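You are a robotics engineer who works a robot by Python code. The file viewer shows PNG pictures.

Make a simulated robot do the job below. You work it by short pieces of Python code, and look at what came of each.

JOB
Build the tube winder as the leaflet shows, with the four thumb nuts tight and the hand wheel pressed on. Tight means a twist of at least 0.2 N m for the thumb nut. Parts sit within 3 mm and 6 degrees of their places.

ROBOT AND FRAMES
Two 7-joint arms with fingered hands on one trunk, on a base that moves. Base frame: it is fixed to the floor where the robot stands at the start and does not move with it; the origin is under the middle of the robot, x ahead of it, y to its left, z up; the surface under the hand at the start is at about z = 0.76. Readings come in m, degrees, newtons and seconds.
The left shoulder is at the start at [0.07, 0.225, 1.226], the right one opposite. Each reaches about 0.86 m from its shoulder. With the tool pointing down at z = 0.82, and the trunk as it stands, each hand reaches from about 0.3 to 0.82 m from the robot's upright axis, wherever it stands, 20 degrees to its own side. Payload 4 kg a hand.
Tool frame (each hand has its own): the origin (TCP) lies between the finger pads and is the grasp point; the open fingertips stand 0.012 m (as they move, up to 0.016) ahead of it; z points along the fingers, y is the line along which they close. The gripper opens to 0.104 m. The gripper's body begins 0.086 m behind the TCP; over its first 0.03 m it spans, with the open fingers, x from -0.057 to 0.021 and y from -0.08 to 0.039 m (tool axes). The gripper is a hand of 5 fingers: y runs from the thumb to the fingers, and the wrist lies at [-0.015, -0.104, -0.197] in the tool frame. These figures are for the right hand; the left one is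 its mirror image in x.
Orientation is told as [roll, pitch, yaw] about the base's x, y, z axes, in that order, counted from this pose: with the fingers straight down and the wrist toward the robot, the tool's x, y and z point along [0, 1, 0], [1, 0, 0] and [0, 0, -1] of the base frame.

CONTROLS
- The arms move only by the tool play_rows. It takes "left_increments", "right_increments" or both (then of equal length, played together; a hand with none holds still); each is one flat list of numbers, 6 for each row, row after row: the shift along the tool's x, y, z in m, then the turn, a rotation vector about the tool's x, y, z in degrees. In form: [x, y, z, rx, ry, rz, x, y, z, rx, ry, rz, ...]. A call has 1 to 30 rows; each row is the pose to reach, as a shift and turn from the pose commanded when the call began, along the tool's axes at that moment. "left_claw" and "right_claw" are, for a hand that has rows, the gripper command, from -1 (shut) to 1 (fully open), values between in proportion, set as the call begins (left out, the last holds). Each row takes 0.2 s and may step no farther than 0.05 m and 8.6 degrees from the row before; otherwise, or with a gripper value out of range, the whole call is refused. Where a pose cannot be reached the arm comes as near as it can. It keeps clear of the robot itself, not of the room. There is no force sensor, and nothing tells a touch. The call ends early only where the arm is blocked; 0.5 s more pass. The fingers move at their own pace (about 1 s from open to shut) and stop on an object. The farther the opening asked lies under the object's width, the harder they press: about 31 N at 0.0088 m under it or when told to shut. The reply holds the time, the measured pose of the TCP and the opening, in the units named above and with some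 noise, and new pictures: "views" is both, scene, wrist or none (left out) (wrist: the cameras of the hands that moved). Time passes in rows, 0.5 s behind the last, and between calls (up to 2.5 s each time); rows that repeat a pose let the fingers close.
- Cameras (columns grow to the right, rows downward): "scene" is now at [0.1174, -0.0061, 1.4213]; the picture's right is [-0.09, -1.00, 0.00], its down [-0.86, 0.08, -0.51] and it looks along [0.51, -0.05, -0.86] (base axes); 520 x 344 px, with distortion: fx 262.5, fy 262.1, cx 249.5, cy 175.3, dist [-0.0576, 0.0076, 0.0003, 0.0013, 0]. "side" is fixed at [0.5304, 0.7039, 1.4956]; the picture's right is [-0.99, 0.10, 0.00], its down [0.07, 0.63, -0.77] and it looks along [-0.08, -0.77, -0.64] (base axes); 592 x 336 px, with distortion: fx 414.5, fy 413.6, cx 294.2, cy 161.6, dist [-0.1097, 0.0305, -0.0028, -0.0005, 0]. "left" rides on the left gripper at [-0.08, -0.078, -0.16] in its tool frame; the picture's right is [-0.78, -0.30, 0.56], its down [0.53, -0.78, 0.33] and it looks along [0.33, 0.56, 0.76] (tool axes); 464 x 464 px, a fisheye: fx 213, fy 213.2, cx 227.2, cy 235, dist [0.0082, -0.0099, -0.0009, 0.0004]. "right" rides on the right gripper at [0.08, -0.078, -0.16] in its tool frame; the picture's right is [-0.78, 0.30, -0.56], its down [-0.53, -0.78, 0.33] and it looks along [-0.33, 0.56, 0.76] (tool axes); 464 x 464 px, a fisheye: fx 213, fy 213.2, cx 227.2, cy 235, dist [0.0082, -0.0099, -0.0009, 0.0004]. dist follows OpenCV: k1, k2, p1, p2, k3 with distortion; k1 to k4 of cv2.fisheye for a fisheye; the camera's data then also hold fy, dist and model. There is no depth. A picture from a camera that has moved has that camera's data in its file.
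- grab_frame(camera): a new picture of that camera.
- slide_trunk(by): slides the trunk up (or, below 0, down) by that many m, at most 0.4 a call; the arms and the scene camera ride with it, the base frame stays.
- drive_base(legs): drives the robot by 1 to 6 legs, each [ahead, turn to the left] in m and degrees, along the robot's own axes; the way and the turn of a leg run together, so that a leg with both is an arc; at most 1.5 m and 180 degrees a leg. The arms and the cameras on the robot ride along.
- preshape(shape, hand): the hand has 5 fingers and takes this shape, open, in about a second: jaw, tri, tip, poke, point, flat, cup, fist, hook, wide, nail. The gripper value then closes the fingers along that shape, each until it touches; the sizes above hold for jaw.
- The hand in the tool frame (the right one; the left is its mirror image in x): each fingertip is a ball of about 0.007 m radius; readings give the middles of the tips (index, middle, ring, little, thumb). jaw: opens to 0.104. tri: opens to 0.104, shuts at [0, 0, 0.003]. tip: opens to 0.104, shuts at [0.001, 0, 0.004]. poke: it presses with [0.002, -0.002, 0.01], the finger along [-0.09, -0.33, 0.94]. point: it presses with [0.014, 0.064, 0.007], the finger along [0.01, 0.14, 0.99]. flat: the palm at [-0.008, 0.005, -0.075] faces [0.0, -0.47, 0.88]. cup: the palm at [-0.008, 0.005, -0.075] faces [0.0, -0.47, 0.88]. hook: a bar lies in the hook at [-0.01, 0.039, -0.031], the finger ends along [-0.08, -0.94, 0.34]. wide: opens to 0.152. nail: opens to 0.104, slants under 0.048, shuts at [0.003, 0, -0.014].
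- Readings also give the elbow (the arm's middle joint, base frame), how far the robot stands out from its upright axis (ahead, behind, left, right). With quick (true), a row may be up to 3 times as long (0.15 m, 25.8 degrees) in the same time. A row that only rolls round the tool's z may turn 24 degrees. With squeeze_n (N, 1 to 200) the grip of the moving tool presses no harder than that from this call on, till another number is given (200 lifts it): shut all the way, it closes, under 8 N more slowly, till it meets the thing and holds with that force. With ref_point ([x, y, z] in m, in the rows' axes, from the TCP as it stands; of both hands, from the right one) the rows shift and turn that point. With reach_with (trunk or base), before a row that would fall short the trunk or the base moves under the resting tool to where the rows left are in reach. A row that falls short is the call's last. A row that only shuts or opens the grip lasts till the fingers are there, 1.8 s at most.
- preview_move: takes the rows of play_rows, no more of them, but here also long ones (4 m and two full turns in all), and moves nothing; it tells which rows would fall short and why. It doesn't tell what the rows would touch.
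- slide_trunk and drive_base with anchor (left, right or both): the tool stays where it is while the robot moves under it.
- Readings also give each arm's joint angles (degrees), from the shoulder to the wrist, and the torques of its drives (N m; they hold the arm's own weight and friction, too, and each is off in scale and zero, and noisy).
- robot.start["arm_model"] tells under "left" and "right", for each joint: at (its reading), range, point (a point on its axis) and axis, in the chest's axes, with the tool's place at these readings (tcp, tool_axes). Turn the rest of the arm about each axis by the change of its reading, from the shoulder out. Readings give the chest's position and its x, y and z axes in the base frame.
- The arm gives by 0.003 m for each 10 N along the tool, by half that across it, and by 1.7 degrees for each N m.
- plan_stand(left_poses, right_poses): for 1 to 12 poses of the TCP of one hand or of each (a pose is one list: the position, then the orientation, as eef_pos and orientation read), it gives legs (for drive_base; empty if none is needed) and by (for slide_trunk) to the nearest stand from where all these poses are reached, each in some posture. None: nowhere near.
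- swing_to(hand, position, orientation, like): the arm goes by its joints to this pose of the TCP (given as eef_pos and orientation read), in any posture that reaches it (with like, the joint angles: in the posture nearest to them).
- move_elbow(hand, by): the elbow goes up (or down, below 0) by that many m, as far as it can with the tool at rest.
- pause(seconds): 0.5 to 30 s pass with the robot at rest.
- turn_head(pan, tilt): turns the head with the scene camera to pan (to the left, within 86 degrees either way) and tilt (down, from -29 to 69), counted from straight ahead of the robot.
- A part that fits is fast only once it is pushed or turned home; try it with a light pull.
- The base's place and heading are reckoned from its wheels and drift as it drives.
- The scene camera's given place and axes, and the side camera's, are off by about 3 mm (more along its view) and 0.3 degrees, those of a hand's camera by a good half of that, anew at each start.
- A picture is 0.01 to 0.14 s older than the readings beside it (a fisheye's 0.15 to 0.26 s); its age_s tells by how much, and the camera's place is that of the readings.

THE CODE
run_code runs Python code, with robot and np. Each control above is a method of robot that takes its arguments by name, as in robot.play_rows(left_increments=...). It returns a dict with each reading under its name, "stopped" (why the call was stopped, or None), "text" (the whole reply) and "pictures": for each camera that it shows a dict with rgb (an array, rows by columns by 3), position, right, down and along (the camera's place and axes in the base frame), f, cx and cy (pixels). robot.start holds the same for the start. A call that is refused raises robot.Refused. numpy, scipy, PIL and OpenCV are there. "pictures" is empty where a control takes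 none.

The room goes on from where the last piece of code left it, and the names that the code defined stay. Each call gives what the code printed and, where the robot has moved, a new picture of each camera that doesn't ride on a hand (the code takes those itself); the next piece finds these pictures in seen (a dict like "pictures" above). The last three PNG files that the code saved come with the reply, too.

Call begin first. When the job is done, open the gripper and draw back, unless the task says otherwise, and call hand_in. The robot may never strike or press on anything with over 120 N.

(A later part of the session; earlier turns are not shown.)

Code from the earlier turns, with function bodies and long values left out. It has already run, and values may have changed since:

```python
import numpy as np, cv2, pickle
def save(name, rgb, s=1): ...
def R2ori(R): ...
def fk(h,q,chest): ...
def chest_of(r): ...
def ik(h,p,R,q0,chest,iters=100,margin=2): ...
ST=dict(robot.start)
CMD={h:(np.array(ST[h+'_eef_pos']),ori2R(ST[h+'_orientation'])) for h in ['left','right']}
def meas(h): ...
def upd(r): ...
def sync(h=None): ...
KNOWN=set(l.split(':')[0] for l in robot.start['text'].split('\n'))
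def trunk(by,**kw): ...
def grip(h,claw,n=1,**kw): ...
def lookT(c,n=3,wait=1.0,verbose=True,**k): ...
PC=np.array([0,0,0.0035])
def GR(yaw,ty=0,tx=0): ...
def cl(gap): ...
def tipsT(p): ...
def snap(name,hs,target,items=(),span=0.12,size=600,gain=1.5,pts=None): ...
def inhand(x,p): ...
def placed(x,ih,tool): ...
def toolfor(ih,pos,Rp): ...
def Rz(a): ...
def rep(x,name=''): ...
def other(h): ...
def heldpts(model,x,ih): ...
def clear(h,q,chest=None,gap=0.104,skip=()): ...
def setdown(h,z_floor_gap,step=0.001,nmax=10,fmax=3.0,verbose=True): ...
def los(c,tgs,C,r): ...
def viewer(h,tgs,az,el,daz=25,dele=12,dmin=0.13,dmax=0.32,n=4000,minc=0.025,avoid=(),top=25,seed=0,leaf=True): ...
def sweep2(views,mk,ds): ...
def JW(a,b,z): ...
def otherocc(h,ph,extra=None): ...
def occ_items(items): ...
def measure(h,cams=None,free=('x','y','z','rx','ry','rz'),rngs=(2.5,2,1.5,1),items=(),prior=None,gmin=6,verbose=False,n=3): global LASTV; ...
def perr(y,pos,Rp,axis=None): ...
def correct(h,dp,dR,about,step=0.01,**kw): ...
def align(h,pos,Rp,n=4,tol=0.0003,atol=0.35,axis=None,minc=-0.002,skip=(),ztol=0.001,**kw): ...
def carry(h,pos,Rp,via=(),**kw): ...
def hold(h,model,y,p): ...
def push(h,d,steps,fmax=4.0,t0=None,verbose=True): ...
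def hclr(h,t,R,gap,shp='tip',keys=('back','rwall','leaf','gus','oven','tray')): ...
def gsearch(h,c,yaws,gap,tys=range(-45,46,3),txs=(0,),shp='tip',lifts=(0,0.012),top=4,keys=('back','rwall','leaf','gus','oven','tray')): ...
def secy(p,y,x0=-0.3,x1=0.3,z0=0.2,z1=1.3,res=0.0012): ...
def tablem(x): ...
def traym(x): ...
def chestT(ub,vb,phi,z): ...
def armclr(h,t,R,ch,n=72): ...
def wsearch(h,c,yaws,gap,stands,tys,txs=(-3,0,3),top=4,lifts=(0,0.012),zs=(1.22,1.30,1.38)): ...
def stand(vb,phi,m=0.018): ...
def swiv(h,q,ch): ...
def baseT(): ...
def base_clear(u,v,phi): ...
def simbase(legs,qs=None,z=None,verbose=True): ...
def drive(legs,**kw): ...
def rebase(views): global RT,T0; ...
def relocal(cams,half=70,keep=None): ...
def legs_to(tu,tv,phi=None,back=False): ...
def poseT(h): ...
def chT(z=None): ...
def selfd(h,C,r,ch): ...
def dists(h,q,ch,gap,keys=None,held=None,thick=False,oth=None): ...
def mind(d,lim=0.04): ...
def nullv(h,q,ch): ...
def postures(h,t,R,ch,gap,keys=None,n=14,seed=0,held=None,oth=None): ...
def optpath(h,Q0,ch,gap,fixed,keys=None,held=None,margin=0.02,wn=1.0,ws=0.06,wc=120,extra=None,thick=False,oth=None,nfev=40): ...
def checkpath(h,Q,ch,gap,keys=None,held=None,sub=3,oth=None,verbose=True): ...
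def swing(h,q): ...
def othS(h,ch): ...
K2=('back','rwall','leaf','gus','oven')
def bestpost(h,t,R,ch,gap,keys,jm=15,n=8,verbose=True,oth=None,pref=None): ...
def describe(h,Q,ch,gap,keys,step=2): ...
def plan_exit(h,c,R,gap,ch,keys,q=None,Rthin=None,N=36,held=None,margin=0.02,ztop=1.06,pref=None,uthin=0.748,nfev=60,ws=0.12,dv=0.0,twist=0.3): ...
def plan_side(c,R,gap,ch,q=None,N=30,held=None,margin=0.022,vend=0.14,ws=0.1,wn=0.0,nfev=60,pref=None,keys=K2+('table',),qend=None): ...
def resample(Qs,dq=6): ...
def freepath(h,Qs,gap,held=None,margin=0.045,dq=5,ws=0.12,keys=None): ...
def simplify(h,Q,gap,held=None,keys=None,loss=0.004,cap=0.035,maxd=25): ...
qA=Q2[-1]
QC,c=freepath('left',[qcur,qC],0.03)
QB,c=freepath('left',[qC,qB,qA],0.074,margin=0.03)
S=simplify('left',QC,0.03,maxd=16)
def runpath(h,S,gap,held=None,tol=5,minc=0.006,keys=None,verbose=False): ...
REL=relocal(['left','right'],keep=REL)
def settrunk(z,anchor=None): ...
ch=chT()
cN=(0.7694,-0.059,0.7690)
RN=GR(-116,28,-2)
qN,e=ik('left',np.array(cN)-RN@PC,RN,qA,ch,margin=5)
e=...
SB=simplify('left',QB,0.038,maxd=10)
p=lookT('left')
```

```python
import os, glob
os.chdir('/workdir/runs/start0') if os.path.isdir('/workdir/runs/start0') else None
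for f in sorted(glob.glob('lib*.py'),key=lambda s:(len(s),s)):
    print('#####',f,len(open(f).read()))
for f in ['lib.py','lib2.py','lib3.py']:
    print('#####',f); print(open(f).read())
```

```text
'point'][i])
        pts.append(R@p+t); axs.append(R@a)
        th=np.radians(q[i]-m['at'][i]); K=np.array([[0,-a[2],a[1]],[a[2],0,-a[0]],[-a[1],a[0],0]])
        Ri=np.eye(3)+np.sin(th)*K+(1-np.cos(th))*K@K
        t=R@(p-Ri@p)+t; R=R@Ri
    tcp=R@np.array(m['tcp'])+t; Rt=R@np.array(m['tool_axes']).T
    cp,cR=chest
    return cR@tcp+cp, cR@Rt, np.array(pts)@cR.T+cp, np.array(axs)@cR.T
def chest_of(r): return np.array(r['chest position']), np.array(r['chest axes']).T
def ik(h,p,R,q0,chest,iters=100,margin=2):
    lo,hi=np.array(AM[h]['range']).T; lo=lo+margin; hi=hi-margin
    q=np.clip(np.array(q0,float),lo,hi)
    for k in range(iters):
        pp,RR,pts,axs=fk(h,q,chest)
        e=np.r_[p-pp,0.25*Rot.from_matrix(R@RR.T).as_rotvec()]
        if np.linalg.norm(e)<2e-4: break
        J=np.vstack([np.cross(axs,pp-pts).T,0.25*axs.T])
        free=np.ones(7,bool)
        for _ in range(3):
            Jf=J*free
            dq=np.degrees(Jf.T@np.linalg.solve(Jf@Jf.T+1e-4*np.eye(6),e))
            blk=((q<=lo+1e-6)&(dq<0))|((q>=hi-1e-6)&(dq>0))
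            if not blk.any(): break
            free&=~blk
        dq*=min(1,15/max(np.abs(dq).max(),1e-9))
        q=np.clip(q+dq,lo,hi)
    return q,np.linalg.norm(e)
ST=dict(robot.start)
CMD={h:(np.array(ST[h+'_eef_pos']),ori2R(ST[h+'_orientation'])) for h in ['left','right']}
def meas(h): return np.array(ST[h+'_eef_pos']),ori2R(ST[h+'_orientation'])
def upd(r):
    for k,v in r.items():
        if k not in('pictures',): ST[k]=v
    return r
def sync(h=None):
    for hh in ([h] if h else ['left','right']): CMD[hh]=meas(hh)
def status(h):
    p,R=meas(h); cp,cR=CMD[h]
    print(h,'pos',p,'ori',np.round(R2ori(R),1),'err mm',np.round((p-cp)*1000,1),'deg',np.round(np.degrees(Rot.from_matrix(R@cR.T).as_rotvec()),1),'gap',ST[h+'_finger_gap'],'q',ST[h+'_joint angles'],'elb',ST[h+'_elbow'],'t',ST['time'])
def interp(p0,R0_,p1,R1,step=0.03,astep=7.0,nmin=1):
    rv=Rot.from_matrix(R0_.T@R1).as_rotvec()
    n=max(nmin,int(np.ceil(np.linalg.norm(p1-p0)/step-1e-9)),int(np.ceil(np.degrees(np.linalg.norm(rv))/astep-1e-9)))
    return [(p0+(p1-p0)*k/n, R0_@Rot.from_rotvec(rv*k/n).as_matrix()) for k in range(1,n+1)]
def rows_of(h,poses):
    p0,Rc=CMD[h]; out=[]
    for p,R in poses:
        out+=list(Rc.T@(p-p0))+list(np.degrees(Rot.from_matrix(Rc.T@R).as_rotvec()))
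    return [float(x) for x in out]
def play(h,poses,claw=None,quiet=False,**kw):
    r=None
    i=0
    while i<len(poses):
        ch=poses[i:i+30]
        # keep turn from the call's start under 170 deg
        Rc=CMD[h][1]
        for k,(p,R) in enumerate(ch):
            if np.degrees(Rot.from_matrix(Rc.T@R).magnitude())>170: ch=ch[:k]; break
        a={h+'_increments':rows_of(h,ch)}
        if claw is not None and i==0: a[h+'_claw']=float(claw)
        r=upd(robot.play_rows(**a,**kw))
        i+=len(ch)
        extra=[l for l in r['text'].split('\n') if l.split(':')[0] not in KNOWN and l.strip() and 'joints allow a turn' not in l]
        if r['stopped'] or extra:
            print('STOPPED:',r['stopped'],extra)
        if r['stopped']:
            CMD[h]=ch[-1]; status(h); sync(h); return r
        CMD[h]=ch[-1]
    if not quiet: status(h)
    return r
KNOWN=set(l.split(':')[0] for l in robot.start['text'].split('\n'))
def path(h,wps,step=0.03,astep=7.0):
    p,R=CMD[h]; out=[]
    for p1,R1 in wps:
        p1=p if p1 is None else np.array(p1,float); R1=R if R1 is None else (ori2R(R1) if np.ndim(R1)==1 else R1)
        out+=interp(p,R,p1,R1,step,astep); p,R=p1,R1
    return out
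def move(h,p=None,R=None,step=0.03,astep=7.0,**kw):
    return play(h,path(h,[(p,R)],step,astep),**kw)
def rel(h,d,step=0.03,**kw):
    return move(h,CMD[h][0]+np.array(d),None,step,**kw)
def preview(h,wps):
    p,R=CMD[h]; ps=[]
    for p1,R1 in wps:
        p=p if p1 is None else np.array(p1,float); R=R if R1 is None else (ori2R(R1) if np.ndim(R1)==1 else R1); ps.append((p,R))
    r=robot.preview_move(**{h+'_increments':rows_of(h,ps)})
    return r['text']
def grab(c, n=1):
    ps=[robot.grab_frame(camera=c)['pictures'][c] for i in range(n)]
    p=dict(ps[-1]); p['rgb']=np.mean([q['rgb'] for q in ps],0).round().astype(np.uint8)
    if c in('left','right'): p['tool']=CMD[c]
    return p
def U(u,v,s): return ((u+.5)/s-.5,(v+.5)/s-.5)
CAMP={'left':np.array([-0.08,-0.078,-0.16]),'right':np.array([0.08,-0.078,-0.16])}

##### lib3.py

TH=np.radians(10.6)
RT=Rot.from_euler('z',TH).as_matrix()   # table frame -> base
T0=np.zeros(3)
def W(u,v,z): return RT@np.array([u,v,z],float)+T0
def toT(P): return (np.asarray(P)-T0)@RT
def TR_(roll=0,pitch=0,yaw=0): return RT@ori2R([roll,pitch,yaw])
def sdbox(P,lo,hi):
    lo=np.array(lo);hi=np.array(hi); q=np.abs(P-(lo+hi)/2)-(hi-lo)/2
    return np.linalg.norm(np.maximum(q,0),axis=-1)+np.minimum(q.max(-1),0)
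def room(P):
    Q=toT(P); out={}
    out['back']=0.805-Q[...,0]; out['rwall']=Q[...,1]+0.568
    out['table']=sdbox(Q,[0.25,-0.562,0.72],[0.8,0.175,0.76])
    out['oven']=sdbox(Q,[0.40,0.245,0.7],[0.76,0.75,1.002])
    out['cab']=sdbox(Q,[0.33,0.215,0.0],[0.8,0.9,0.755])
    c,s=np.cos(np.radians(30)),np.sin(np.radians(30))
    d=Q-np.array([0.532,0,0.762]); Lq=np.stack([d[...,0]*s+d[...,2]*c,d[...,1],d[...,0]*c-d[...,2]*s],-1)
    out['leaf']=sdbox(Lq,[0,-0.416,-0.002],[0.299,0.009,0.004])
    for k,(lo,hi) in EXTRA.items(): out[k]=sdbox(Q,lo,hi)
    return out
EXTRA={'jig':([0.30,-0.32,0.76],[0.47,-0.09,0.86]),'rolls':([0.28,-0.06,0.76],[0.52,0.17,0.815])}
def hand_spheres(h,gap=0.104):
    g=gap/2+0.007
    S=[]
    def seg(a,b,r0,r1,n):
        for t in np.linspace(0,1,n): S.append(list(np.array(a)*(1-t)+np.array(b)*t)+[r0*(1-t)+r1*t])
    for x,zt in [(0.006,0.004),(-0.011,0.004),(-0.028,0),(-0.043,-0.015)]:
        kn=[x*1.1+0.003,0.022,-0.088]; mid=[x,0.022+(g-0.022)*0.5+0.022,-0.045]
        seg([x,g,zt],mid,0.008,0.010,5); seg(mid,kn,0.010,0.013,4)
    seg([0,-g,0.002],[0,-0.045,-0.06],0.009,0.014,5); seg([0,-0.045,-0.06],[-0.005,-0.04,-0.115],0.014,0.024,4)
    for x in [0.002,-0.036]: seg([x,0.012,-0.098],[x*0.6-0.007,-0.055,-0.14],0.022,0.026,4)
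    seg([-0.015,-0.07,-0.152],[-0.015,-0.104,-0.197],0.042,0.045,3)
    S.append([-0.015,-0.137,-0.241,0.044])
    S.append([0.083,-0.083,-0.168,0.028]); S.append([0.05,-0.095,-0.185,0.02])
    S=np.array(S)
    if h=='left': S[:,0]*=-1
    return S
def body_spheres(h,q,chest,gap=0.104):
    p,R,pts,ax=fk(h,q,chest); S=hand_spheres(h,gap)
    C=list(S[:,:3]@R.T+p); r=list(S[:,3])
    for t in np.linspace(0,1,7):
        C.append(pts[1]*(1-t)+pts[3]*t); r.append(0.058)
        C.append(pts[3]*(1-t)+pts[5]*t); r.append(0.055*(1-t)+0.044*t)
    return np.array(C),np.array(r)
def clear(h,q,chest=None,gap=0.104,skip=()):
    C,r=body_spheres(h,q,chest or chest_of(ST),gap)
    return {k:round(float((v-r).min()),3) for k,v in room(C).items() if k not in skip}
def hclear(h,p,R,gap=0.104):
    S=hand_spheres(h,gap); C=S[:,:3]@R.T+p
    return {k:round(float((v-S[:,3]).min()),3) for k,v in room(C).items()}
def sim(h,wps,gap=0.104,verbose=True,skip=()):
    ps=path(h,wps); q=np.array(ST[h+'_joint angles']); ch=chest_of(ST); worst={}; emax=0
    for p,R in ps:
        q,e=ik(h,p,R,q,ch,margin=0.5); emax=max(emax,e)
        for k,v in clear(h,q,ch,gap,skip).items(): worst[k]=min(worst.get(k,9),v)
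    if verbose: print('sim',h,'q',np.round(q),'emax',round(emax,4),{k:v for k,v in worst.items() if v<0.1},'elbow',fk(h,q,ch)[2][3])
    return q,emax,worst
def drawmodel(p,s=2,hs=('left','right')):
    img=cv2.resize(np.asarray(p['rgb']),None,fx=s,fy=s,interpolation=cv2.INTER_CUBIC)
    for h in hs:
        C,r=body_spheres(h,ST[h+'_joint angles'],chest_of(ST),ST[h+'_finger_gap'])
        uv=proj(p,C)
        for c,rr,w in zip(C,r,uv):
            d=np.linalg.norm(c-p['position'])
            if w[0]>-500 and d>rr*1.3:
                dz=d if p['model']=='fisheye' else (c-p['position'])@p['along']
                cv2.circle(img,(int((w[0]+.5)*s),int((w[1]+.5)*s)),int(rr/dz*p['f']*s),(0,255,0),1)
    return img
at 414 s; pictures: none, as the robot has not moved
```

View /workdir/runs/start0

```text
224M	/workdir/runs/start0
588K	/workdir/runs/start0/a.png
900K	/workdir/runs/start0/b.png
392K	/workdir/runs/start0/c.png
612K	/workdir/runs/start0/left.png
8.0K	/workdir/runs/start0/lib.py
4.0K	/workdir/runs/start0/lib10.py
4.0K	/workdir/runs/start0/lib11.py
4.0K	/workdir/runs/start0/lib12.py
4.0K	/workdir/runs/start0/lib13.py
8.0K	/workdir/runs/start0/lib14.py
8.0K	/workdir/runs/start0/lib2.py
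4.0K	/workdir/runs/start0/lib3.py
4.0K	/workdir/runs/start0/lib4.py
12K	/workdir/runs/start0/lib5.py
4.0K	/workdir/runs/start0/lib6.py
4.0K	/workdir/runs/start0/lib7.py
4.0K	/workdir/runs/start0/lib8.py
4.0K	/workdir/runs/start0/lib9.py
4.0K	/workdir/runs/start0/now.json
130M	/workdir/runs/start0/pics
4.0K	/workdir/runs/start0/pics/000_left.json
260K	/workdir/runs/start0/pics/000_left.png
4.0K	/workdir/runs/start0/pics/000_right.json
272K	/workdir/runs/start0/pics/000_right.png
4.0K	/workdir/runs/start0/pics/000_scene.json
244K	/workdir/runs/start0/pics/000_scene.png
4.0K	/workdir/runs/start0/pics/000_side.json
252K	/workdir/runs/start0/pics/000_side.png
4.0K	/workdir/runs/start0/pics/001_scene.json
244K	/workdir/runs/start0/pics/001_scene.png
4.0K	/workdir/runs/start0/pics/001_side.json
256K	/workdir/runs/start0/pics/001_side.png
4.0K	/workdir/runs/start0/pics/002_scene.json
244K	/workdir/runs/start0/pics/002_scene.png
4.0K	/workdir/runs/start0/pics/003_left.json
260K	/workdir/runs/start0/pics/003_left.png
4.0K	/workdir/runs/start0/pics/004_right.json
268K	/workdir/runs/start0/pics/004_right.png
4.0K	/workdir/runs/start0/pics/005_scene.json
244K	/workdir/runs/start0/pics/005_scene.png
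4.0K	/workdir/runs/start0/pics/006_scene.json
244K	/workdir/runs/start0/pics/006_scene.png
4.0K	/workdir/runs/start0/pics/007_scene.json
244K	/workdir/runs/start0/pics/007_scene.png
4.0K	/workdir/runs/start0/pics/008_side.json
252K	/workdir/runs/start0/pics/008_side.png
4.0K	/workdir/runs/start0/pics/009_side.json
256K	/workdir/runs/start0/pics/009_side.png
4.0K	/workdir/runs/start0/pics/010_side.json
256K	/workdir/runs/start0/pics/010_side.png
4.0K	/workdir/runs/start0/pics/011_left.json
260K	/workdir/runs/start0/pics/011_left.png
4.0K	/workdir/runs/start0/pics/012_left.json
256K	/workdir/runs/start0/pics/012_left.png
4.0K	/workdir/runs/start0/pics/013_left.json
260K	/workdir/runs/start0/pics/013_left.png
4.0K	/workdir/runs/start0/pics/014_right.json
268K	/workdir/runs/start0/pics/014_right.png
4.0K	/workdir/runs/start0/pics/015_right.json
264K	/workdir/runs/start0/pics/015_right.png
4.0K	/workdir/runs/start0/pics/016_right.json
264K	/workdir/runs/start0/pics/016_right.png
4.0K	/workdir/runs/start0/pics/018_scene.json
244K	/workdir/runs/start0/pics/018_scene.png
4.0K	/workdir/runs/start0/pics/018_side.json
256K	/workdir/runs/start0/pics/018_side.png
4.0K	/workdir/runs/start0/pics/021_scene.json
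240K	/workdir/runs/start0/pics/021_scene.png
4.0K	/workdir/runs/start0/pics/021_side.json
252K	/workdir/runs/start0/pics/021_side.png
4.0K	/workdir/runs/start0/pics/024_left.json
276K	/workdir/runs/start0/pics/024_left.png
4.0K	/workdir/runs/start0/pics/025_left.json
272K	/workdir/runs/start0/pics/025_left.png
4.0K	/workdir/runs/start0/pics/026_left.json
276K	/workdir/runs/start0/pics/026_left.png
4.0K	/workdir/runs/start0/pics/027_left.json
276K	/workdir/runs/start0/pics/027_left.png
4.0K	/workdir/runs/start0/pics/028_scene.json
236K	/workdir/runs/start0/pics/028_scene.png
4.0K	/workdir/runs/start0/pics/028_side.json
252K	/workdir/runs/start0/pics/028_side.png
4.0K	/workdir/runs/start0/pics/030_left.json
272K	/workdir/runs/start0/pics/030_left.png
4.0K	/workdir/runs/start0/pics/031_left.json
276K	/workdir/runs/start0/pics/031_left.png
4.0K	/workdir/runs/start0/pics/032_left.json
272K	/workdir/runs/start0/pics/032_left.png
4.0K	/workdir/runs/start0/pics/033_left.json
272K	/workdir/runs/start0/pics/033_left.png
4.0K	/workdir/runs/start0/pics/034_scene.json
232K	/workdir/runs/start0/pics/034_scene.png
4.0K	/workdir/runs/start0/pics/034_side.json
252K	/workdir/runs/start0/pics/034_side.png
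4.0K	/workdir/runs/start0/pics/037_scene.json
236K	/workdir/runs/start0/pics/037_scene.png
4.0K	/workdir/runs/start0/pics/037_side.json
256K	/workdir/runs/start0/pics/037_side.png
4.0K	/workdir/runs/start0/pics/040_right.json
260K	/workdir/runs/start0/pics/040_right.png
4.0K	/workdir/runs/start0/pics/041_right.json
264K	/workdir/runs/start0/pics/041_right.png
4.0K	/workdir/runs/start0/pics/042_right.json
260K	/workdir/runs/start0/pics/042_right.png
4.0K	/workdir/runs/start0/pics/043_right.json
264K	/workdir/runs/start0/pics/043_right.png
4.0K	/workdir/runs/start0/pics/044_right.json
256K	/workdir/runs/start0/pics/044_right.png
4.0K	/workdir/runs/start0/pics/045_right.json
264K	/workdir/runs/start0/pics/045_right.png
4.0K	/workdir/runs/start0/pics/046_scene.json
236K	/workdir/runs/start0/pics/046_scene.png
4.0K	/workdir/runs/start0/pics/046_side.json
256K	/workdir/runs/start0/pics/046_side.png
4.0K	/workdir/runs/start0/pics/048_right.json
264K	/workdir/runs/start0/pics/048_right.png
4.0K	/workdir/runs/start0/pics/049_right.json
260K	/workdir/runs/start0/pics/049_right.png
4.0K	/workdir/runs/start0/pics/050_right.json
260K	/workdir/runs/start0/pics/050_right.png
4.0K	/workdir/runs/start0/pics/051_right.json
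268K	/workdir/runs/start0/pics/051_right.png
4.0K	/workdir/runs/start0/pics/052_right.json
260K	/workdir/runs/start0/pics/052_right.png
4.0K	/workdir/runs/start0/pics/053_right.json
268K	/workdir/runs/start0/pics/053_right.png
4.0K	/workdir/runs/start0/pics/055_right.json
256K	/workdir/runs/start0/pics/055_right.png
4.0K	/workdir/runs/start0/pics/056_right.json
268K	/workdir/runs/start0/pics/056_right.png
4.0K	/workdir/runs/start0/pics/057_right.json
256K	/workdir/runs/start0/pics/057_right.png
4.0K	/workdir/runs/start0/pics/058_right.json
264K	/workdir/runs/start0/pics/058_right.png
4.0K	/workdir/runs/start0/pics/059_right.json
256K	/workdir/runs/start0/pics/059_right.png
4.0K	/workdir/runs/start0/pics/060_right.json
256K	/workdir/runs/start0/pics/060_right.png
4.0K	/workdir/runs/start0/pics/061_scene.json
232K	/workdir/runs/start0/pics/061_scene.png
4.0K	/workdir/runs/start0/pics/061_side.json
256K	/workdir/runs/start0/pics/061_side.png
4.0K	/workdir/runs/start0/pics/062_right.json
260K	/workdir/runs/start0/pics/062_right.png
4.0K	/workdir/runs/start0/pics/063_right.json
264K	/workdir/runs/start0/pics/063_right.png
4.0K	/workdir/runs/start0/pics/064_right.json
256K	/workdir/runs/start0/pics/064_right.png
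4.0K	/workdir/runs/start0/pics/065_right.json
256K	/workdir/runs/start0/pics/065_right.png
4.0K	/workdir/runs/start0/pics/067_right.json
260K	/workdir/runs/start0/pics/067_right.png
4.0K	/workdir/runs/start0/pics/069_right.json
264K	/workdir/runs/start0/pics/069_right.png
4.0K	/workdir/runs/start0/pics/071_right.json
264K	/workdir/runs/start0/pics/071_right.png
4.0K	/workdir/runs/start0/pics/072_scene.json
232K	/workdir/runs/start0/pics/072_scene.png
4.0K	/workdir/runs/start0/pics/072_side.json
256K	/workdir/runs/start0/pics/072_side.png
4.0K	/workdir/runs/start0/pics/075_right.json
240K	/workdir/runs/start0/pics/075_right.png
4.0K	/workdir/runs/start0/pics/076_right.json
240K	/workdir/runs/start0/pics/076_right.png
4.0K	/workdir/runs/start0/pics/077_right.json
244K	/workdir/runs/start0/pics/077_right.png
4.0K	/workdir/runs/start0/pics/078_right.json
240K	/workdir/runs/start0/pics/078_right.png
4.0K	/workdir/runs/start0/pics/081_right.json
236K	/workdir/runs/start0/pics/081_right.png
4.0K	/workdir/runs/start0/pics/082_right.json
232K	/workdir/runs/start0/pics/082_right.png
4.0K	/workdir/runs/start0/pics/083_right.json
236K	/workdir/runs/start0/pics/083_right.png
4.0K	/workdir/runs/start0/pics/084_right.json
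232K	/workdir/runs/start0/pics/084_right.png
4.0K	/workdir/runs/start0/pics/085_scene.json
240K	/workdir/runs/start0/pics/085_scene.png
4.0K	/workdir/runs/start0/pics/085_side.json
< truncated lines 181-862 >
228K	/workdir/runs/start0/pics/651_scene.png
4.0K	/workdir/runs/start0/pics/651_side.json
252K	/workdir/runs/start0/pics/651_side.png
4.0K	/workdir/runs/start0/pics/657_left.json
260K	/workdir/runs/start0/pics/657_left.png
4.0K	/workdir/runs/start0/pics/658_left.json
264K	/workdir/runs/start0/pics/658_left.png
4.0K	/workdir/runs/start0/pics/659_left.json
264K	/workdir/runs/start0/pics/659_left.png
4.0K	/workdir/runs/start0/pics/660_right.json
280K	/workdir/runs/start0/pics/660_right.png
4.0K	/workdir/runs/start0/pics/661_right.json
272K	/workdir/runs/start0/pics/661_right.png
4.0K	/workdir/runs/start0/pics/662_right.json
272K	/workdir/runs/start0/pics/662_right.png
4.0K	/workdir/runs/start0/pics/664_scene.json
236K	/workdir/runs/start0/pics/664_scene.png
4.0K	/workdir/runs/start0/pics/664_side.json
256K	/workdir/runs/start0/pics/664_side.png
4.0K	/workdir/runs/start0/pics/665_side.json
256K	/workdir/runs/start0/pics/665_side.png
4.0K	/workdir/runs/start0/pics/666_side.json
256K	/workdir/runs/start0/pics/666_side.png
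4.0K	/workdir/runs/start0/pics/667_side.json
256K	/workdir/runs/start0/pics/667_side.png
4.0K	/workdir/runs/start0/pics/668_side.json
256K	/workdir/runs/start0/pics/668_side.png
4.0K	/workdir/runs/start0/pics/669_side.json
256K	/workdir/runs/start0/pics/669_side.png
4.0K	/workdir/runs/start0/pics/670_side.json
256K	/workdir/runs/start0/pics/670_side.png
4.0K	/workdir/runs/start0/pics/675_scene.json
232K	/workdir/runs/start0/pics/675_scene.png
4.0K	/workdir/runs/start0/pics/677_left.json
252K	/workdir/runs/start0/pics/677_left.png
4.0K	/workdir/runs/start0/pics/678_right.json
264K	/workdir/runs/start0/pics/678_right.png
4.0K	/workdir/runs/start0/pics/679_scene.json
232K	/workdir/runs/start0/pics/679_scene.png
4.0K	/workdir/runs/start0/pics/679_side.json
256K	/workdir/runs/start0/pics/679_side.png
4.0K	/workdir/runs/start0/pics/680_scene.json
240K	/workdir/runs/start0/pics/680_scene.png
4.0K	/workdir/runs/start0/pics/683_right.json
264K	/workdir/runs/start0/pics/683_right.png
4.0K	/workdir/runs/start0/pics/684_right.json
260K	/workdir/runs/start0/pics/684_right.png
4.0K	/workdir/runs/start0/pics/685_right.json
264K	/workdir/runs/start0/pics/685_right.png
4.0K	/workdir/runs/start0/pics/686_scene.json
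240K	/workdir/runs/start0/pics/686_scene.png
4.0K	/workdir/runs/start0/pics/687_scene.json
240K	/workdir/runs/start0/pics/687_scene.png
4.0K	/workdir/runs/start0/pics/688_scene.json
240K	/workdir/runs/start0/pics/688_scene.png
4.0K	/workdir/runs/start0/pics/688_side.json
248K	/workdir/runs/start0/pics/688_side.png
4.0K	/workdir/runs/start0/pics/689_scene.json
232K	/workdir/runs/start0/pics/689_scene.png
4.0K	/workdir/runs/start0/pics/692_left.json
252K	/workdir/runs/start0/pics/692_left.png
4.0K	/workdir/runs/start0/pics/693_left.json
252K	/workdir/runs/start0/pics/693_left.png
4.0K	/workdir/runs/start0/pics/694_left.json
252K	/workdir/runs/start0/pics/694_left.png
4.0K	/workdir/runs/start0/pics/695_right.json
260K	/workdir/runs/start0/pics/695_right.png
4.0K	/workdir/runs/start0/pics/696_right.json
264K	/workdir/runs/start0/pics/696_right.png
4.0K	/workdir/runs/start0/pics/697_right.json
260K	/workdir/runs/start0/pics/697_right.png
4.0K	/workdir/runs/start0/pics/698_scene.json
232K	/workdir/runs/start0/pics/698_scene.png
4.0K	/workdir/runs/start0/pics/698_side.json
252K	/workdir/runs/start0/pics/698_side.png
4.0K	/workdir/runs/start0/pics/699_scene.json
220K	/workdir/runs/start0/pics/699_scene.png
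4.0K	/workdir/runs/start0/pics/702_left.json
256K	/workdir/runs/start0/pics/702_left.png
4.0K	/workdir/runs/start0/pics/703_left.json
260K	/workdir/runs/start0/pics/703_left.png
4.0K	/workdir/runs/start0/pics/704_left.json
260K	/workdir/runs/start0/pics/704_left.png
4.0K	/workdir/runs/start0/pics/705_right.json
264K	/workdir/runs/start0/pics/705_right.png
4.0K	/workdir/runs/start0/pics/706_right.json
268K	/workdir/runs/start0/pics/706_right.png
4.0K	/workdir/runs/start0/pics/707_right.json
268K	/workdir/runs/start0/pics/707_right.png
4.0K	/workdir/runs/start0/pics/708_scene.json
220K	/workdir/runs/start0/pics/708_scene.png
4.0K	/workdir/runs/start0/pics/708_side.json
256K	/workdir/runs/start0/pics/708_side.png
4.0K	/workdir/runs/start0/pics/709_scene.json
220K	/workdir/runs/start0/pics/709_scene.png
4.0K	/workdir/runs/start0/pics/712_left.json
244K	/workdir/runs/start0/pics/712_left.png
4.0K	/workdir/runs/start0/pics/713_left.json
244K	/workdir/runs/start0/pics/713_left.png
4.0K	/workdir/runs/start0/pics/714_left.json
240K	/workdir/runs/start0/pics/714_left.png
4.0K	/workdir/runs/start0/pics/715_right.json
260K	/workdir/runs/start0/pics/715_right.png
4.0K	/workdir/runs/start0/pics/716_right.json
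264K	/workdir/runs/start0/pics/716_right.png
4.0K	/workdir/runs/start0/pics/717_right.json
260K	/workdir/runs/start0/pics/717_right.png
4.0K	/workdir/runs/start0/pics/718_scene.json
220K	/workdir/runs/start0/pics/718_scene.png
4.0K	/workdir/runs/start0/pics/721_left.json
236K	/workdir/runs/start0/pics/721_left.png
4.0K	/workdir/runs/start0/pics/722_left.json
236K	/workdir/runs/start0/pics/722_left.png
4.0K	/workdir/runs/start0/pics/723_left.json
240K	/workdir/runs/start0/pics/723_left.png
4.0K	/workdir/runs/start0/pics/724_right.json
252K	/workdir/runs/start0/pics/724_right.png
4.0K	/workdir/runs/start0/pics/725_right.json
252K	/workdir/runs/start0/pics/725_right.png
4.0K	/workdir/runs/start0/pics/726_right.json
244K	/workdir/runs/start0/pics/726_right.png
4.0K	/workdir/runs/start0/pics/727_scene.json
220K	/workdir/runs/start0/pics/727_scene.png
4.0K	/workdir/runs/start0/pics/727_side.json
244K	/workdir/runs/start0/pics/727_side.png
4.0K	/workdir/runs/start0/pics/730_scene.json
220K	/workdir/runs/start0/pics/730_scene.png
4.0K	/workdir/runs/start0/pics/730_side.json
244K	/workdir/runs/start0/pics/730_side.png
4.0K	/workdir/runs/start0/pics/731_scene.json
220K	/workdir/runs/start0/pics/731_scene.png
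4.0K	/workdir/runs/start0/pics/735_left.json
236K	/workdir/runs/start0/pics/735_left.png
4.0K	/workdir/runs/start0/pics/736_left.json
236K	/workdir/runs/start0/pics/736_left.png
4.0K	/workdir/runs/start0/pics/737_left.json
236K	/workdir/runs/start0/pics/737_left.png
4.0K	/workdir/runs/start0/pics/738_right.json
252K	/workdir/runs/start0/pics/738_right.png
4.0K	/workdir/runs/start0/pics/739_right.json
252K	/workdir/runs/start0/pics/739_right.png
4.0K	/workdir/runs/start0/pics/740_right.json
248K	/workdir/runs/start0/pics/740_right.png
4.0K	/workdir/runs/start0/pics/741_scene.json
220K	/workdir/runs/start0/pics/741_scene.png
4.0K	/workdir/runs/start0/pics/741_side.json
248K	/workdir/runs/start0/pics/741_side.png
4.0K	/workdir/runs/start0/pics/745_scene.json
220K	/workdir/runs/start0/pics/745_scene.png
4.0K	/workdir/runs/start0/pics/745_side.json
244K	/workdir/runs/start0/pics/745_side.png
4.0K	/workdir/runs/start0/pics/755_left.json
264K	/workdir/runs/start0/pics/755_left.png
4.0K	/workdir/runs/start0/pics/756_left.json
264K	/workdir/runs/start0/pics/756_left.png
4.0K	/workdir/runs/start0/pics/757_left.json
260K	/workdir/runs/start0/pics/757_left.png
4.0K	/workdir/runs/start0/pics/758_right.json
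248K	/workdir/runs/start0/pics/758_right.png
4.0K	/workdir/runs/start0/pics/759_right.json
248K	/workdir/runs/start0/pics/759_right.png
4.0K	/workdir/runs/start0/pics/760_right.json
248K	/workdir/runs/start0/pics/760_right.png
4.0K	/workdir/runs/start0/pics/761_scene.json
220K	/workdir/runs/start0/pics/761_scene.png
4.0K	/workdir/runs/start0/pics/761_side.json
248K	/workdir/runs/start0/pics/761_side.png
4.0K	/workdir/runs/start0/pics/772_left.json
240K	/workdir/runs/start0/pics/772_left.png
4.0K	/workdir/runs/start0/pics/773_left.json
236K	/workdir/runs/start0/pics/773_left.png
4.0K	/workdir/runs/start0/pics/774_left.json
240K	/workdir/runs/start0/pics/774_left.png
4.0K	/workdir/runs/start0/pics/775_scene.json
220K	/workdir/runs/start0/pics/775_scene.png
4.0K	/workdir/runs/start0/pics/775_side.json
244K	/workdir/runs/start0/pics/775_side.png
0	/workdir/runs/start0/printed.txt
632K	/workdir/runs/start0/right.png
1.2M	/workdir/runs/start0/scene.png
```

View /workdir/runs/start0/lib5.py

```text
     1	
     2	def leafobs(p,thr=0.88,half=40):
     3	    out=[]; lex=RT@np.array([0,-1.,0]); ley=RT@np.array([-0.5,0,-0.866]); nl=RT@np.array([-0.866,0,0.5])
     4	    for j,Xt in enumerate(MAP_T):
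     5	        X=W(*Xt)
     6	        if (p['position']-X)@nl<0.03: continue
     7	        _,ok,_=gplane(p,X,lex,ley,9,0.003)
     8	        if not ok: continue
     9	        r=pxres(p,X,lex,ley)
    10	        if r>3.0: continue
    11	        big,_,_=gplane(p,X,lex,ley,2*half+1,0.0005); b0,r0=TPL[j]
    12	        if r>r0: b0=cv2.GaussianBlur(b0,(0,0),np.sqrt(r*r-r0*r0)*1.2+0.01)
    13	        else: big=cv2.GaussianBlur(big,(0,0),np.sqrt(r0*r0-r*r)*1.2+0.01)
    14	        d,mx=ncc(big,b0[18:-18,18:-18])
    15	        if d is not None and mx>thr: out.append((j,proj(p,X+0.0005*(d[0]*lex+d[1]*ley))))
    16	    return out
    17	def loc(p,sp=0.0006,sr=0.0012,half=40,verbose=False):
    18	    h=p['hand']; q=p
    19	    if h in HEX and not p.get('corr'):
    20	        R=p['tool'][1]; q=delta(p,np.r_[R@HEX[h][:3],R@HEX[h][3:]])
    21	    q=dict(q); q['corr']=True
    22	    ob=leafobs(q,half=half); x=np.zeros(6); med=0
    23	    if len(ob)>=5:
    24	        j=[o[0] for o in ob]; uv=np.array([o[1] for o in ob]); X=MAP_T[j]@RT.T+T0
    25	        r0=proj(q,X)-uv; good=np.ones(len(j),bool)
    26	        for sc in (3.0,0.5,0.12):
    27	            def f(x):
    28	                r=(proj(delta(q,x),X)-uv)/sc; r=np.sign(r)*np.sqrt(np.log1p(r*r))*sc/0.1
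    29	                return np.r_[r.ravel(),x[:3]/sp,x[3:]/sr]
    30	            x=least_squares(f,x,x_scale=1e-3).x
    31	        med=np.median(np.abs(proj(delta(q,x),X)-uv))
    32	    q=delta(q,x); q['nobs']=len(ob); q['dx']=x; q['RT']=RT.copy(); q['T0']=T0.copy()
    33	    if h in HE:
    34	        R=camRo(q).T@HE[h][1]; q['true']=(q['position']-R@HE[h][0],R)
    35	    if verbose: print('loc',h,len(ob),'med',round(med,3),'d',np.round(x[:3]*1000,2),np.round(np.degrees(x[3:]),2), 'tool-cmd(T) mm',np.round((q['true'][0]-p['tool'][0])@RT*1000,2) if h in HE else '', np.round(np.degrees(Rot.from_matrix(q['true'][1]@p['tool'][1].T).as_rotvec())@RT,2) if h in HE else '')
    36	    return q
    37	def inT(p):
    38	    "camera in table coordinates"
    39	    Rt=p.get('RT',RT); t0=p.get('T0',T0)
    40	    q=withpose(p,(np.asarray(p['position'])-t0)@Rt,camRo(p)@Rt); q['RT']=np.eye(3); q['T0']=np.zeros(3)
    41	    if 'true' in p: q['true']=((p['true'][0]-t0)@Rt,Rt.T@p['true'][1])
    42	    if 'tool' in p: q['tool']=((p['tool'][0]-t0)@Rt,Rt.T@p['tool'][1])
    43	    return q
    44	# ---------- primitives
    45	def Box(lo,hi,hole=False): return dict(k='b',lo=np.array(lo,float),hi=np.array(hi,float),hole=hole)
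    46	def Cyl(c,ax,r,h0,h1,hole=False): return dict(k='c',c=np.array(c,float),ax=ax,r=r,h0=h0,h1=h1,hole=hole)
    47	def inside(pr,P,m=0):
    48	    if pr['k']=='b': return ((P>pr['lo']-m)&(P<pr['hi']+m)).all(-1)
    49	    d=P-pr['c']; a=pr['ax']; h=d[...,a]; rr=np.sqrt(np.maximum((d*d).sum(-1)-h*h,0))
    50	    return (rr<pr['r']+m)&(h>pr['h0']-m)&(h<pr['h1']+m)
    51	def solid(prs,P,m=0):
    52	    s=np.zeros(P.shape[:-1],bool)
    53	    for pr in prs:
    54	        if not pr['hole']: s|=inside(pr,P,m)
    55	    for pr in prs:
    56	        if pr['hole']: s&=~inside(pr,P,-m)
    57	    return s
    58	def edges(prs,cam,ns=None,ds=0.0012):
    59	    Ps=[];Ts=[];out=[];Ns=[];k=0
    60	    def nn(L):
    61	        nonlocal k
    62	        n=ns[k] if ns is not None else max(2,int(L/ds)); k+=1; out.append(n); return (np.arange(n)+.5)/n
    63	    I=np.eye(3)
    64	    for pr in prs:
    65	        if pr['k']=='b':
    66	            lo,hi=pr['lo'],pr['hi']
    67	            for a in range(3):
    68	                b,c=(a+1)%3,(a+2)%3
    69	                for sb in (lo,hi):
    70	                    for sc in (lo,hi):
    71	                        t=nn(hi[a]-lo[a]); P=np.zeros((len(t),3)); P[:,a]=lo[a]+t*(hi[a]-lo[a]); P[:,b]=sb[b]; P[:,c]=sc[c]
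    72	                        Ps.append(P); Ts.append(np.tile(I[a],(len(t),1))); Ns.append(np.tile([I[b],I[c]],(len(t),1,1)))
    73	        else:
    74	            a=pr['ax']; b,c=(a+1)%3,(a+2)%3; r=pr['r']
    75	            for h in (pr['h0'],pr['h1']):
    76	                t=nn(max(2*np.pi*r,0.02))*2*np.pi; rad=np.cos(t)[:,None]*I[b]+np.sin(t)[:,None]*I[c]
    77	                Ps.append(pr['c']+h*I[a]+r*rad); Ts.append(np.cross(I[a],rad)); Ns.append(np.stack([rad,np.tile(I[a],(len(t),1))],1))
    78	            d=cam-pr['c']; dd=np.hypot(d[b],d[c]); ph=np.arctan2(d[c],d[b]); al=np.arccos(min(r/max(dd,1e-9),1))
    79	            for s in (-1,1):
    80	                t=nn(pr['h1']-pr['h0']); rad=np.cos(ph+s*al)*I[b]+np.sin(ph+s*al)*I[c]
    81	                P=pr['c']+r*rad+(pr['h0']+t*(pr['h1']-pr['h0']))[:,None]*I[a]
    82	                Ps.append(P); Ts.append(np.tile(I[a],(len(t),1))); Ns.append(np.tile([rad,np.full(3,np.nan if pr['hole'] else 0)],(len(t),1,1)))
    83	    return np.vstack(Ps),np.vstack(Ts),out,np.vstack(Ns)
    84	def visible(prs,P,N,cam,concave=False):
    85	    e=0.00015; sil=(N[:,1]==0).all(1); bad=np.isnan(N[:,1,0]); N=np.nan_to_num(N)
    86	    cnt=sum(solid(prs,P+e*(a*N[:,0]+b*N[:,1])).astype(int) for a in (-1,1) for b in (-1,1))
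    87	    ok=np.where(sil,cnt==2,(cnt==1)|((cnt==3)&concave))&~bad
    88	    idx=np.where(ok)[0]; d=cam-P[idx]; d/=np.linalg.norm(d,axis=1,keepdims=True)
    89	    ts=np.r_[np.arange(0.0006,0.01,0.001),np.arange(0.01,0.14,0.002)]
    90	    occ=solid(prs,P[idx][:,None]+ts[None,:,None]*d[:,None],-0.00008).any(1)
    91	    ok[idx[occ]]=False
    92	    return ok
    93	def poseRt(x): return Rot.from_rotvec(np.radians([x['rx'],x['ry'],x['rz']])).as_matrix()@x.get('R0',np.eye(3)),np.array([x['x'],x['y'],x['z']])
    94	def handmask(p,Pw,gap=None,margin=0.003):
    95	    h=p.get('hand')
    96	    if h not in HE or 'true' not in p: return np.ones(len(Pw),bool)
    97	    S=hand_spheres(h,p.get('gap',0.01) if gap is None else gap)[:-2]; t,R=p['true']; C=S[:,:3]@R.T+t; c=np.asarray(p['position'])
    98	    d=Pw-c; L=np.linalg.norm(d,axis=1); d=d/L[:,None]; tt=np.clip((C-c)@d.T,0,L[None]-0.002)
    99	    dist=np.linalg.norm(c+tt[...,None]*d[None]-C[:,None],axis=2)
   100	    return (dist>(S[:,3]+margin)[:,None]).all(0)
   101	def smooth(p):
   102	    if 'sm' not in p:
   103	        im=np.asarray(p['rgb']).astype(np.float32); p['sm']=im
   104	    return p['sm']
   105	def search(p,uv,nrm,rng):
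   106	    s=np.arange(-rng-1,rng+1.01,0.25); Q=(uv[:,None]+s[None,:,None]*nrm[:,None]).astype(np.float32)
   107	    tg=np.stack([-nrm[:,1],nrm[:,0]],1).astype(np.float32)
   108	    V=sum(cv2.remap(smooth(p),Q[...,0]+k*tg[:,None,0],Q[...,1]+k*tg[:,None,1],cv2.INTER_CUBIC) for k in (-0.8,0,0.8))/3
   109	    G=np.linalg.norm(V[:,4:]-V[:,:-4],axis=2); s=s[2:-2]
   110	    pk=(G[:,1:-1]>=G[:,:-2])&(G[:,1:-1]>G[:,2:]); sc=np.where(pk,G[:,1:-1]*np.exp(-0.5*(s[1:-1]/(0.7*rng))**2),0)
   111	    k=sc.argmax(1)+1; i=np.arange(len(uv)); a,b,c=G[i,k-1],G[i,k],G[i,k+1]
   112	    off=s[k]+0.25*0.5*(a-c)/np.minimum(a-2*b+c,-1e-6)
   113	    return off,np.where(sc.max(1)>0,b,0)
   114	def view_edges(model,x,p,occ=None,hm=True,ds=0.0012,concave=False):
   115	    prs=model(x); R,t=poseRt(x); cam=(np.asarray(p['position'])-t)@R
   116	    P,T,ns,N=edges(prs,cam,None,ds); ok=visible(prs,P,N,cam,concave); Pw=P@R.T+t
   117	    uv=proj(p,Pw); H,Wd=p['rgb'].shape[:2]
   118	    ok&=(np.hypot(uv[:,0]-231.5,uv[:,1]-231.5)<224) if p['model']=='fisheye' else (uv.min(1)>4)&(uv[:,0]<Wd-5)&(uv[:,1]<H-5)
   119	    if hm and ok.any(): ok[ok]=handmask(p,Pw[ok])
   120	    if occ is not None and ok.any(): ok[ok]=occ(p,Pw[ok],P[ok])
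   121	    t2=proj(p,Pw+0.0005*T@R.T)-uv; t2/=np.maximum(np.linalg.norm(t2,axis=1,keepdims=True),1e-9)
   122	    return ns,ok,uv,np.stack([-t2[:,1],t2[:,0]],1),Pw
   123	def fit(model,x,free,views,rngs=(3,2,1.5,1.2),gmin=6,occ=None,hm=True,prior=None,ds=0.0012,verbose=True,concave=False):
   124	    x=dict(x); x0=dict(x); prior=prior or {}
   125	    for rng in rngs:
   126	        data=[]
   127	        for p in views:
   128	            ns,ok,uv,nrm,_=view_edges(model,x,p,occ,hm,ds,concave)
   129	            if ok.sum()<3: continue
   130	            off,g=search(p,uv[ok],nrm[ok],rng); good=g>gmin; idx=np.where(ok)[0][good]
   131	            data.append((p,ns,idx,uv[idx]+off[good,None]*nrm[idx],nrm[idx],np.sqrt(np.minimum(g[good],40)/40)))
   132	        def res(xx):
   133	            prs=model(xx); R,t=poseRt(xx); o=[]
   134	            for p,ns,idx,tg,nr,w in data:
   135	                P=edges(prs,(np.asarray(p['position'])-t)@R,ns)[0][idx]
   136	                o.append(((proj(p,P@R.T+t)-tg)*nr).sum(1))
   137	            return np.concatenate(o)
   138	        w0=np.concatenate([d[5] for d in data]); r=res(x); J=[]
   139	        for k in free:
   140	            e=0.01 if k in('rx','ry','rz') else 1e-5; xx=dict(x); xx[k]+=e; J.append((res(xx)-r)/e)
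   141	        J=np.array(J).T; dx=np.zeros(len(free))
   142	        pw=np.array([1/prior.get(k,10 if k in('rx','ry','rz') else 0.005) for k in free]); pd=np.array([x[k]-x0[k] for k in free])
   143	        for it in range(12):
   144	            rr=r+J@dx; w=w0/np.sqrt(1+(rr/(0.25*rng))**2)/0.8
   145	            A=np.vstack([J*w[:,None],np.diag(pw)]); dx=np.linalg.lstsq(A,-np.r_[r*w,pw*pd],rcond=None)[0]
   146	        for k,d in zip(free,dx): x[k]+=d if k in('rx','ry','rz','x','y','z') else float(np.clip(d,-0.25*abs(x[k]),0.25*abs(x[k])))
   147	    sd=np.sqrt(np.diag(np.linalg.inv(A.T@A)))
   148	    if verbose: print('fit n',len(r),'med',round(float(np.median(np.abs(r+J@dx))),2),' '.join('%s=%.2f(%.2f)'%((k,x[k],s) if k in('rx','ry','rz') else (k,x[k]*1000,s*1000)) for k,s in zip(free,sd)))
   149	    return x
   150	def show(items,views,target,span=0.08,size=450,ncol=4,gain=1.3,hm=False,name='a.png',pts=None,both=False,up=(0,0,1)):
   151	    tiles=[]
   152	    for p in views:
   153	        dist=np.linalg.norm(np.asarray(target)-p['position'])
   154	        d=(np.asarray(target)-p['position'])/dist
   155	        v=vcam(p,target,fov=2*np.degrees(np.arctan(span/2/dist)),size=size,up=up if abs(d@np.array(up))<0.97 else (1,0,0))
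   156	        img=np.ascontiguousarray(np.clip(255*(v['rgb']/255.*gain)**0.85,0,255).astype(np.uint8))
   157	        if both: tiles.append(img.copy())
   158	        for n,(model,x) in enumerate(items):
   159	            ns,ok,uv,nrm,Pw=view_edges(model,x,p,None,hm,max(span/110,0.0005))
   160	            for w in proj(v,Pw[ok]):
   161	                if 0<=w[0]<size and 0<=w[1]<size: cv2.circle(img,(int(round(w[0]*4)),int(round(w[1]*4))),3,[(255,0,255),(0,255,255),(255,255,0),(255,80,0)][n%4],-1,cv2.LINE_AA,2)
   162	        if pts is not None:
   163	            for w in proj(v,np.array(pts)): cv2.drawMarker(img,(int(round(w[0])),int(round(w[1]))),(255,0,0),cv2.MARKER_CROSS,9,1)
   164	        tiles.append(img)
   165	    ncol=min(ncol,len(tiles))
   166	    while len(tiles)%ncol: tiles.append(np.zeros_like(tiles[0]))
   167	    img=np.vstack([np.hstack(tiles[i:i+ncol]) for i in range(0,len(tiles),ncol)])
   168	    if name: save(name,img)
   169	    return img
   170	def PZ(x,y,z,rz=0,**k): return dict(x=x,y=y,z=z,rx=0.,ry=0.,rz=float(rz),**k)
   171	def jig(x):
   172	    o=[Box([x['u0'],-x['hv'],0],[x['u1'],x['hv'],x['zp']])]
   173	    for s in (-1,1):
   174	        v=s*x['pv']
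   175	        for t in (-1,1):
   176	            u=t*x['pu']; o.append(Box([u-x['wu'],v-x['wv'],x['zp']-.001],[u+x['wu'],v+x['wv'],x['zt']])); o.append(Cyl([t*x['su'],v,0],2,x['sr'],x['zt']-.001,x['zs']))
   177	        o.append(Box([-x['pu'],v-x['sw'],x['zp']-.001],[x['pu'],v+x['sw'],x['zl']]))
   178	        v=s*x['kv']; o.append(Box([x['ku']-x['ka'],v-x['kb'],x['zp']-.001],[x['ku']+x['ka'],v+x['kb'],x['zk']]))
   179	        o.append(Box([x['ku']-x['kc'],v-x['kd'],x['zp']],[x['ku']+x['kc'],v+x['kd'],x['zk']+.002],True))
   180	        o.append(Cyl([x['nu'],s*x['nv'],0],2,x['nr'],x['zp']-.001,x['zn'])); o.append(Cyl([x['nu'],s*x['nv'],0],2,x['nr2'],x['zn']-.001,x['zn2']))
   181	        for tu in (x['t0'],x['t1']):
   182	            a,b=sorted([s*(x['hv']-.001),s*x['tv']]); o.append(Box([tu-x['tw'],a,0],[tu+x['tw'],b,x['ztab']]))
   183	    return o
   184	
```

```python
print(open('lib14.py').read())
import inspect
G=dict(globals())
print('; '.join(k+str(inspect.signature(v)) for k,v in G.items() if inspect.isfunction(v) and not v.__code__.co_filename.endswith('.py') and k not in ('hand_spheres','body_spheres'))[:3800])
```

```text
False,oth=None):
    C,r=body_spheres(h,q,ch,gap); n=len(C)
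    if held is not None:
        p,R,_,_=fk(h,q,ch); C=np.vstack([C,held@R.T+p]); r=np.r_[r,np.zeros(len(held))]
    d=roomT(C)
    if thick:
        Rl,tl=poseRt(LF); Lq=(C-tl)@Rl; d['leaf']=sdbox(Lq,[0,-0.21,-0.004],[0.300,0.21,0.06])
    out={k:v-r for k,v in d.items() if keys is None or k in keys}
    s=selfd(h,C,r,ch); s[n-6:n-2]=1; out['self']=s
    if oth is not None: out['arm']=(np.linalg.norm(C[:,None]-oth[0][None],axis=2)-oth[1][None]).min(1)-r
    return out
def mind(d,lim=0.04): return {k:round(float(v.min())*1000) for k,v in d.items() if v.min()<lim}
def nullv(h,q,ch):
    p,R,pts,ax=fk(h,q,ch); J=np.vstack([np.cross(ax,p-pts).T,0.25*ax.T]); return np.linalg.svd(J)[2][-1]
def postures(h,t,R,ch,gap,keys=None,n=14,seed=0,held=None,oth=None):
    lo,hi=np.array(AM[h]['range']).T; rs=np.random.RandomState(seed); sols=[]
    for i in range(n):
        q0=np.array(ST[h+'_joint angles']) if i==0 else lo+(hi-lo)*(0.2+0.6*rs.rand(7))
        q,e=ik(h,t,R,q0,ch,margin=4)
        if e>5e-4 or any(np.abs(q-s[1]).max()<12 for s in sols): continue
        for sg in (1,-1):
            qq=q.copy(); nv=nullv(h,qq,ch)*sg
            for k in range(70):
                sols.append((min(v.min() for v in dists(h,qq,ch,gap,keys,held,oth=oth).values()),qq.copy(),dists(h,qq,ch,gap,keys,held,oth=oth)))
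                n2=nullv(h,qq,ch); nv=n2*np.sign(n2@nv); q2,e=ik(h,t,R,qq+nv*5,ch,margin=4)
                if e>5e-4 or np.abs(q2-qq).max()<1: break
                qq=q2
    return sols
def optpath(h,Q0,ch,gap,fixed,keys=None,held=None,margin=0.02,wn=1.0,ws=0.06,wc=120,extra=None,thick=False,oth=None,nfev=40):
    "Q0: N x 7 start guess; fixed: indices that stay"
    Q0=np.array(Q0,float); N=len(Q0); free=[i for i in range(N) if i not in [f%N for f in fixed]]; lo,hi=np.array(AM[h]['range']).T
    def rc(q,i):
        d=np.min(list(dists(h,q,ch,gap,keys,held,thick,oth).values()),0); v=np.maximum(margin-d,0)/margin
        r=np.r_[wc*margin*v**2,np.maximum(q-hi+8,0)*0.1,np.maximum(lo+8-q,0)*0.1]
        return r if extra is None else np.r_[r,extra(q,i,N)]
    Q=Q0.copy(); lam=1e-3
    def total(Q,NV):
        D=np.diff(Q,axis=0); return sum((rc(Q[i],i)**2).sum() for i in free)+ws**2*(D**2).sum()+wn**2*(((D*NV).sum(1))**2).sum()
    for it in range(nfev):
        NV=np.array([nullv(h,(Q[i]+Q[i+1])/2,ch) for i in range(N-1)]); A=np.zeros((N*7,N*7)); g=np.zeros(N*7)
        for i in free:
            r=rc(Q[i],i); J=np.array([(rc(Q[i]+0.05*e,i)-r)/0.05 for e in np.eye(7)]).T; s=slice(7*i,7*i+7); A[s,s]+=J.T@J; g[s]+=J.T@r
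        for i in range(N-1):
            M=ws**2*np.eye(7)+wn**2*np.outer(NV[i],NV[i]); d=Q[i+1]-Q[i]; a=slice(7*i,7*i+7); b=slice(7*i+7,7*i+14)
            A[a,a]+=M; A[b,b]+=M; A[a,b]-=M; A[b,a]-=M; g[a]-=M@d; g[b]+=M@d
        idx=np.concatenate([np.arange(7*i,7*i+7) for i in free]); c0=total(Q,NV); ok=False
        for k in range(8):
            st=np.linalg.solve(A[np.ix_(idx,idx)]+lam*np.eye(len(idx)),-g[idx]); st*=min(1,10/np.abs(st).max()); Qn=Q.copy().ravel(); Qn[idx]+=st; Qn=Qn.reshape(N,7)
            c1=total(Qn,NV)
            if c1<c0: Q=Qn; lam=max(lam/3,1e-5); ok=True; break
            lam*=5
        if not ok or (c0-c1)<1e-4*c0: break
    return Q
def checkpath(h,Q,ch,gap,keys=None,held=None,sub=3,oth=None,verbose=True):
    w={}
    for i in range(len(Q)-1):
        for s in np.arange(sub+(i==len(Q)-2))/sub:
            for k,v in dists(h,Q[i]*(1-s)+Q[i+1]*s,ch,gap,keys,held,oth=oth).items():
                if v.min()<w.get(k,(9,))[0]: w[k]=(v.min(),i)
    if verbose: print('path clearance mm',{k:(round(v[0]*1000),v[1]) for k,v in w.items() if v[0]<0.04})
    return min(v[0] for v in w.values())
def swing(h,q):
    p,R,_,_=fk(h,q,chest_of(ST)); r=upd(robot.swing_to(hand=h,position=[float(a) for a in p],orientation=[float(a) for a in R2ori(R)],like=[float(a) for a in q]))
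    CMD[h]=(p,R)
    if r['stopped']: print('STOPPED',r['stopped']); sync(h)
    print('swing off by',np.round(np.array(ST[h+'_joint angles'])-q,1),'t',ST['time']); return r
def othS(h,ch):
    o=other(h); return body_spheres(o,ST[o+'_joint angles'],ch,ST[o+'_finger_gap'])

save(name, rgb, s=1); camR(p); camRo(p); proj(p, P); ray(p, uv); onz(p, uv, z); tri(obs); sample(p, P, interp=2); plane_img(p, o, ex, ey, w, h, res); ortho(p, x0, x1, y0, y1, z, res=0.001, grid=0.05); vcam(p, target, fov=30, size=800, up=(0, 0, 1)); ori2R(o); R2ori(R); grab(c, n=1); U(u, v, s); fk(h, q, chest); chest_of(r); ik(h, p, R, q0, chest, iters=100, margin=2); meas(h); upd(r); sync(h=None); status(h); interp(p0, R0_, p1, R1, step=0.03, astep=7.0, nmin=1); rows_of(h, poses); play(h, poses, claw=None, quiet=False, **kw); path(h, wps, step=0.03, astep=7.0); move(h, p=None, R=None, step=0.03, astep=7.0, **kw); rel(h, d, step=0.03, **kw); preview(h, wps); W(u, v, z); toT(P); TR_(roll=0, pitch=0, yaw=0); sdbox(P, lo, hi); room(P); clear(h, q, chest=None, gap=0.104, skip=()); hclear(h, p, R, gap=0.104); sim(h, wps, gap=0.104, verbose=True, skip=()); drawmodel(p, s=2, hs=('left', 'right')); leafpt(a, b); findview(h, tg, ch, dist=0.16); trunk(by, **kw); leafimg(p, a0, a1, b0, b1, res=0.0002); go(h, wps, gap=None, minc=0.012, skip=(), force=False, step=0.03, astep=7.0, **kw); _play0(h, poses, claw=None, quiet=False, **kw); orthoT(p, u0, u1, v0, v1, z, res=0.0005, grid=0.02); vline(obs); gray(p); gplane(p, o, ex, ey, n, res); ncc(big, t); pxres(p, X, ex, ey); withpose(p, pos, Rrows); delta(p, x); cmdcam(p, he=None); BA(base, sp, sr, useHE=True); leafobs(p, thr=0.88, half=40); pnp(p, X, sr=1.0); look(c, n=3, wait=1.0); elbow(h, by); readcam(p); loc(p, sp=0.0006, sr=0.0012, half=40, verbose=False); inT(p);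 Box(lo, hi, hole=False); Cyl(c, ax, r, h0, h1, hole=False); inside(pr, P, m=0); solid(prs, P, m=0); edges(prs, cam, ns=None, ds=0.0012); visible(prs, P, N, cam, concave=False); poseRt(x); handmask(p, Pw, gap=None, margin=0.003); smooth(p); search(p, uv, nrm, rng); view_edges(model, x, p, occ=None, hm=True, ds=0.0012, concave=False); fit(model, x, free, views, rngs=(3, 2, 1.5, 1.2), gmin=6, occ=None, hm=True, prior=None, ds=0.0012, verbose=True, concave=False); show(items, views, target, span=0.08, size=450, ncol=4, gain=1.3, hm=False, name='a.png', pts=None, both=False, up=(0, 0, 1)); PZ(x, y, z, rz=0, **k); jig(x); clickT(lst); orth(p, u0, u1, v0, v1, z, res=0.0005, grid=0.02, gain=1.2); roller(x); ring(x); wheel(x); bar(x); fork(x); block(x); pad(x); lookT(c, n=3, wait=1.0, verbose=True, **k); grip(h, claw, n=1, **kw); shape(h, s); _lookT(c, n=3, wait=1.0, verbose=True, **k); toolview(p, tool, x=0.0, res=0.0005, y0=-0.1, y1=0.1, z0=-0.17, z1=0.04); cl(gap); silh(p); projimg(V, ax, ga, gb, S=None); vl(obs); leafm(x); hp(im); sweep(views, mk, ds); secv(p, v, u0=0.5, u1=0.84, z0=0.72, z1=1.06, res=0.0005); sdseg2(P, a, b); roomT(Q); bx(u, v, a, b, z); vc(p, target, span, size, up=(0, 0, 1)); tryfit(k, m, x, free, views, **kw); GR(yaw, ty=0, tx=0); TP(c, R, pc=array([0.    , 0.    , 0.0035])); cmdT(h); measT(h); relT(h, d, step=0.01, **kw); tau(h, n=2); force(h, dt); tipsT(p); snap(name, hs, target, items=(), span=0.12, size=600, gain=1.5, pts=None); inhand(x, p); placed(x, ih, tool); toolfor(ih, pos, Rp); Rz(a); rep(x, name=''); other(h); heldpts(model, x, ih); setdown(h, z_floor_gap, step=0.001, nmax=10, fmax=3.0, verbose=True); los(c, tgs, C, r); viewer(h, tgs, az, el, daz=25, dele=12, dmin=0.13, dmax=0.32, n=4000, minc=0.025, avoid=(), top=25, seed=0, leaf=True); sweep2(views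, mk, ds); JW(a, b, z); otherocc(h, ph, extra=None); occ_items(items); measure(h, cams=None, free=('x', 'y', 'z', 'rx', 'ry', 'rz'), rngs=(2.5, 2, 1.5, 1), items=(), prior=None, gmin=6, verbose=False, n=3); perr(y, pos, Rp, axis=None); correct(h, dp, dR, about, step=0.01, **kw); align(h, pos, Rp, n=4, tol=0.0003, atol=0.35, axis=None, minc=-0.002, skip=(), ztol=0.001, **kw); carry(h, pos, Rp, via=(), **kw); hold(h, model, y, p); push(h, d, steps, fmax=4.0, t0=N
at 414 s; pictures: none, as the robot has not moved
```

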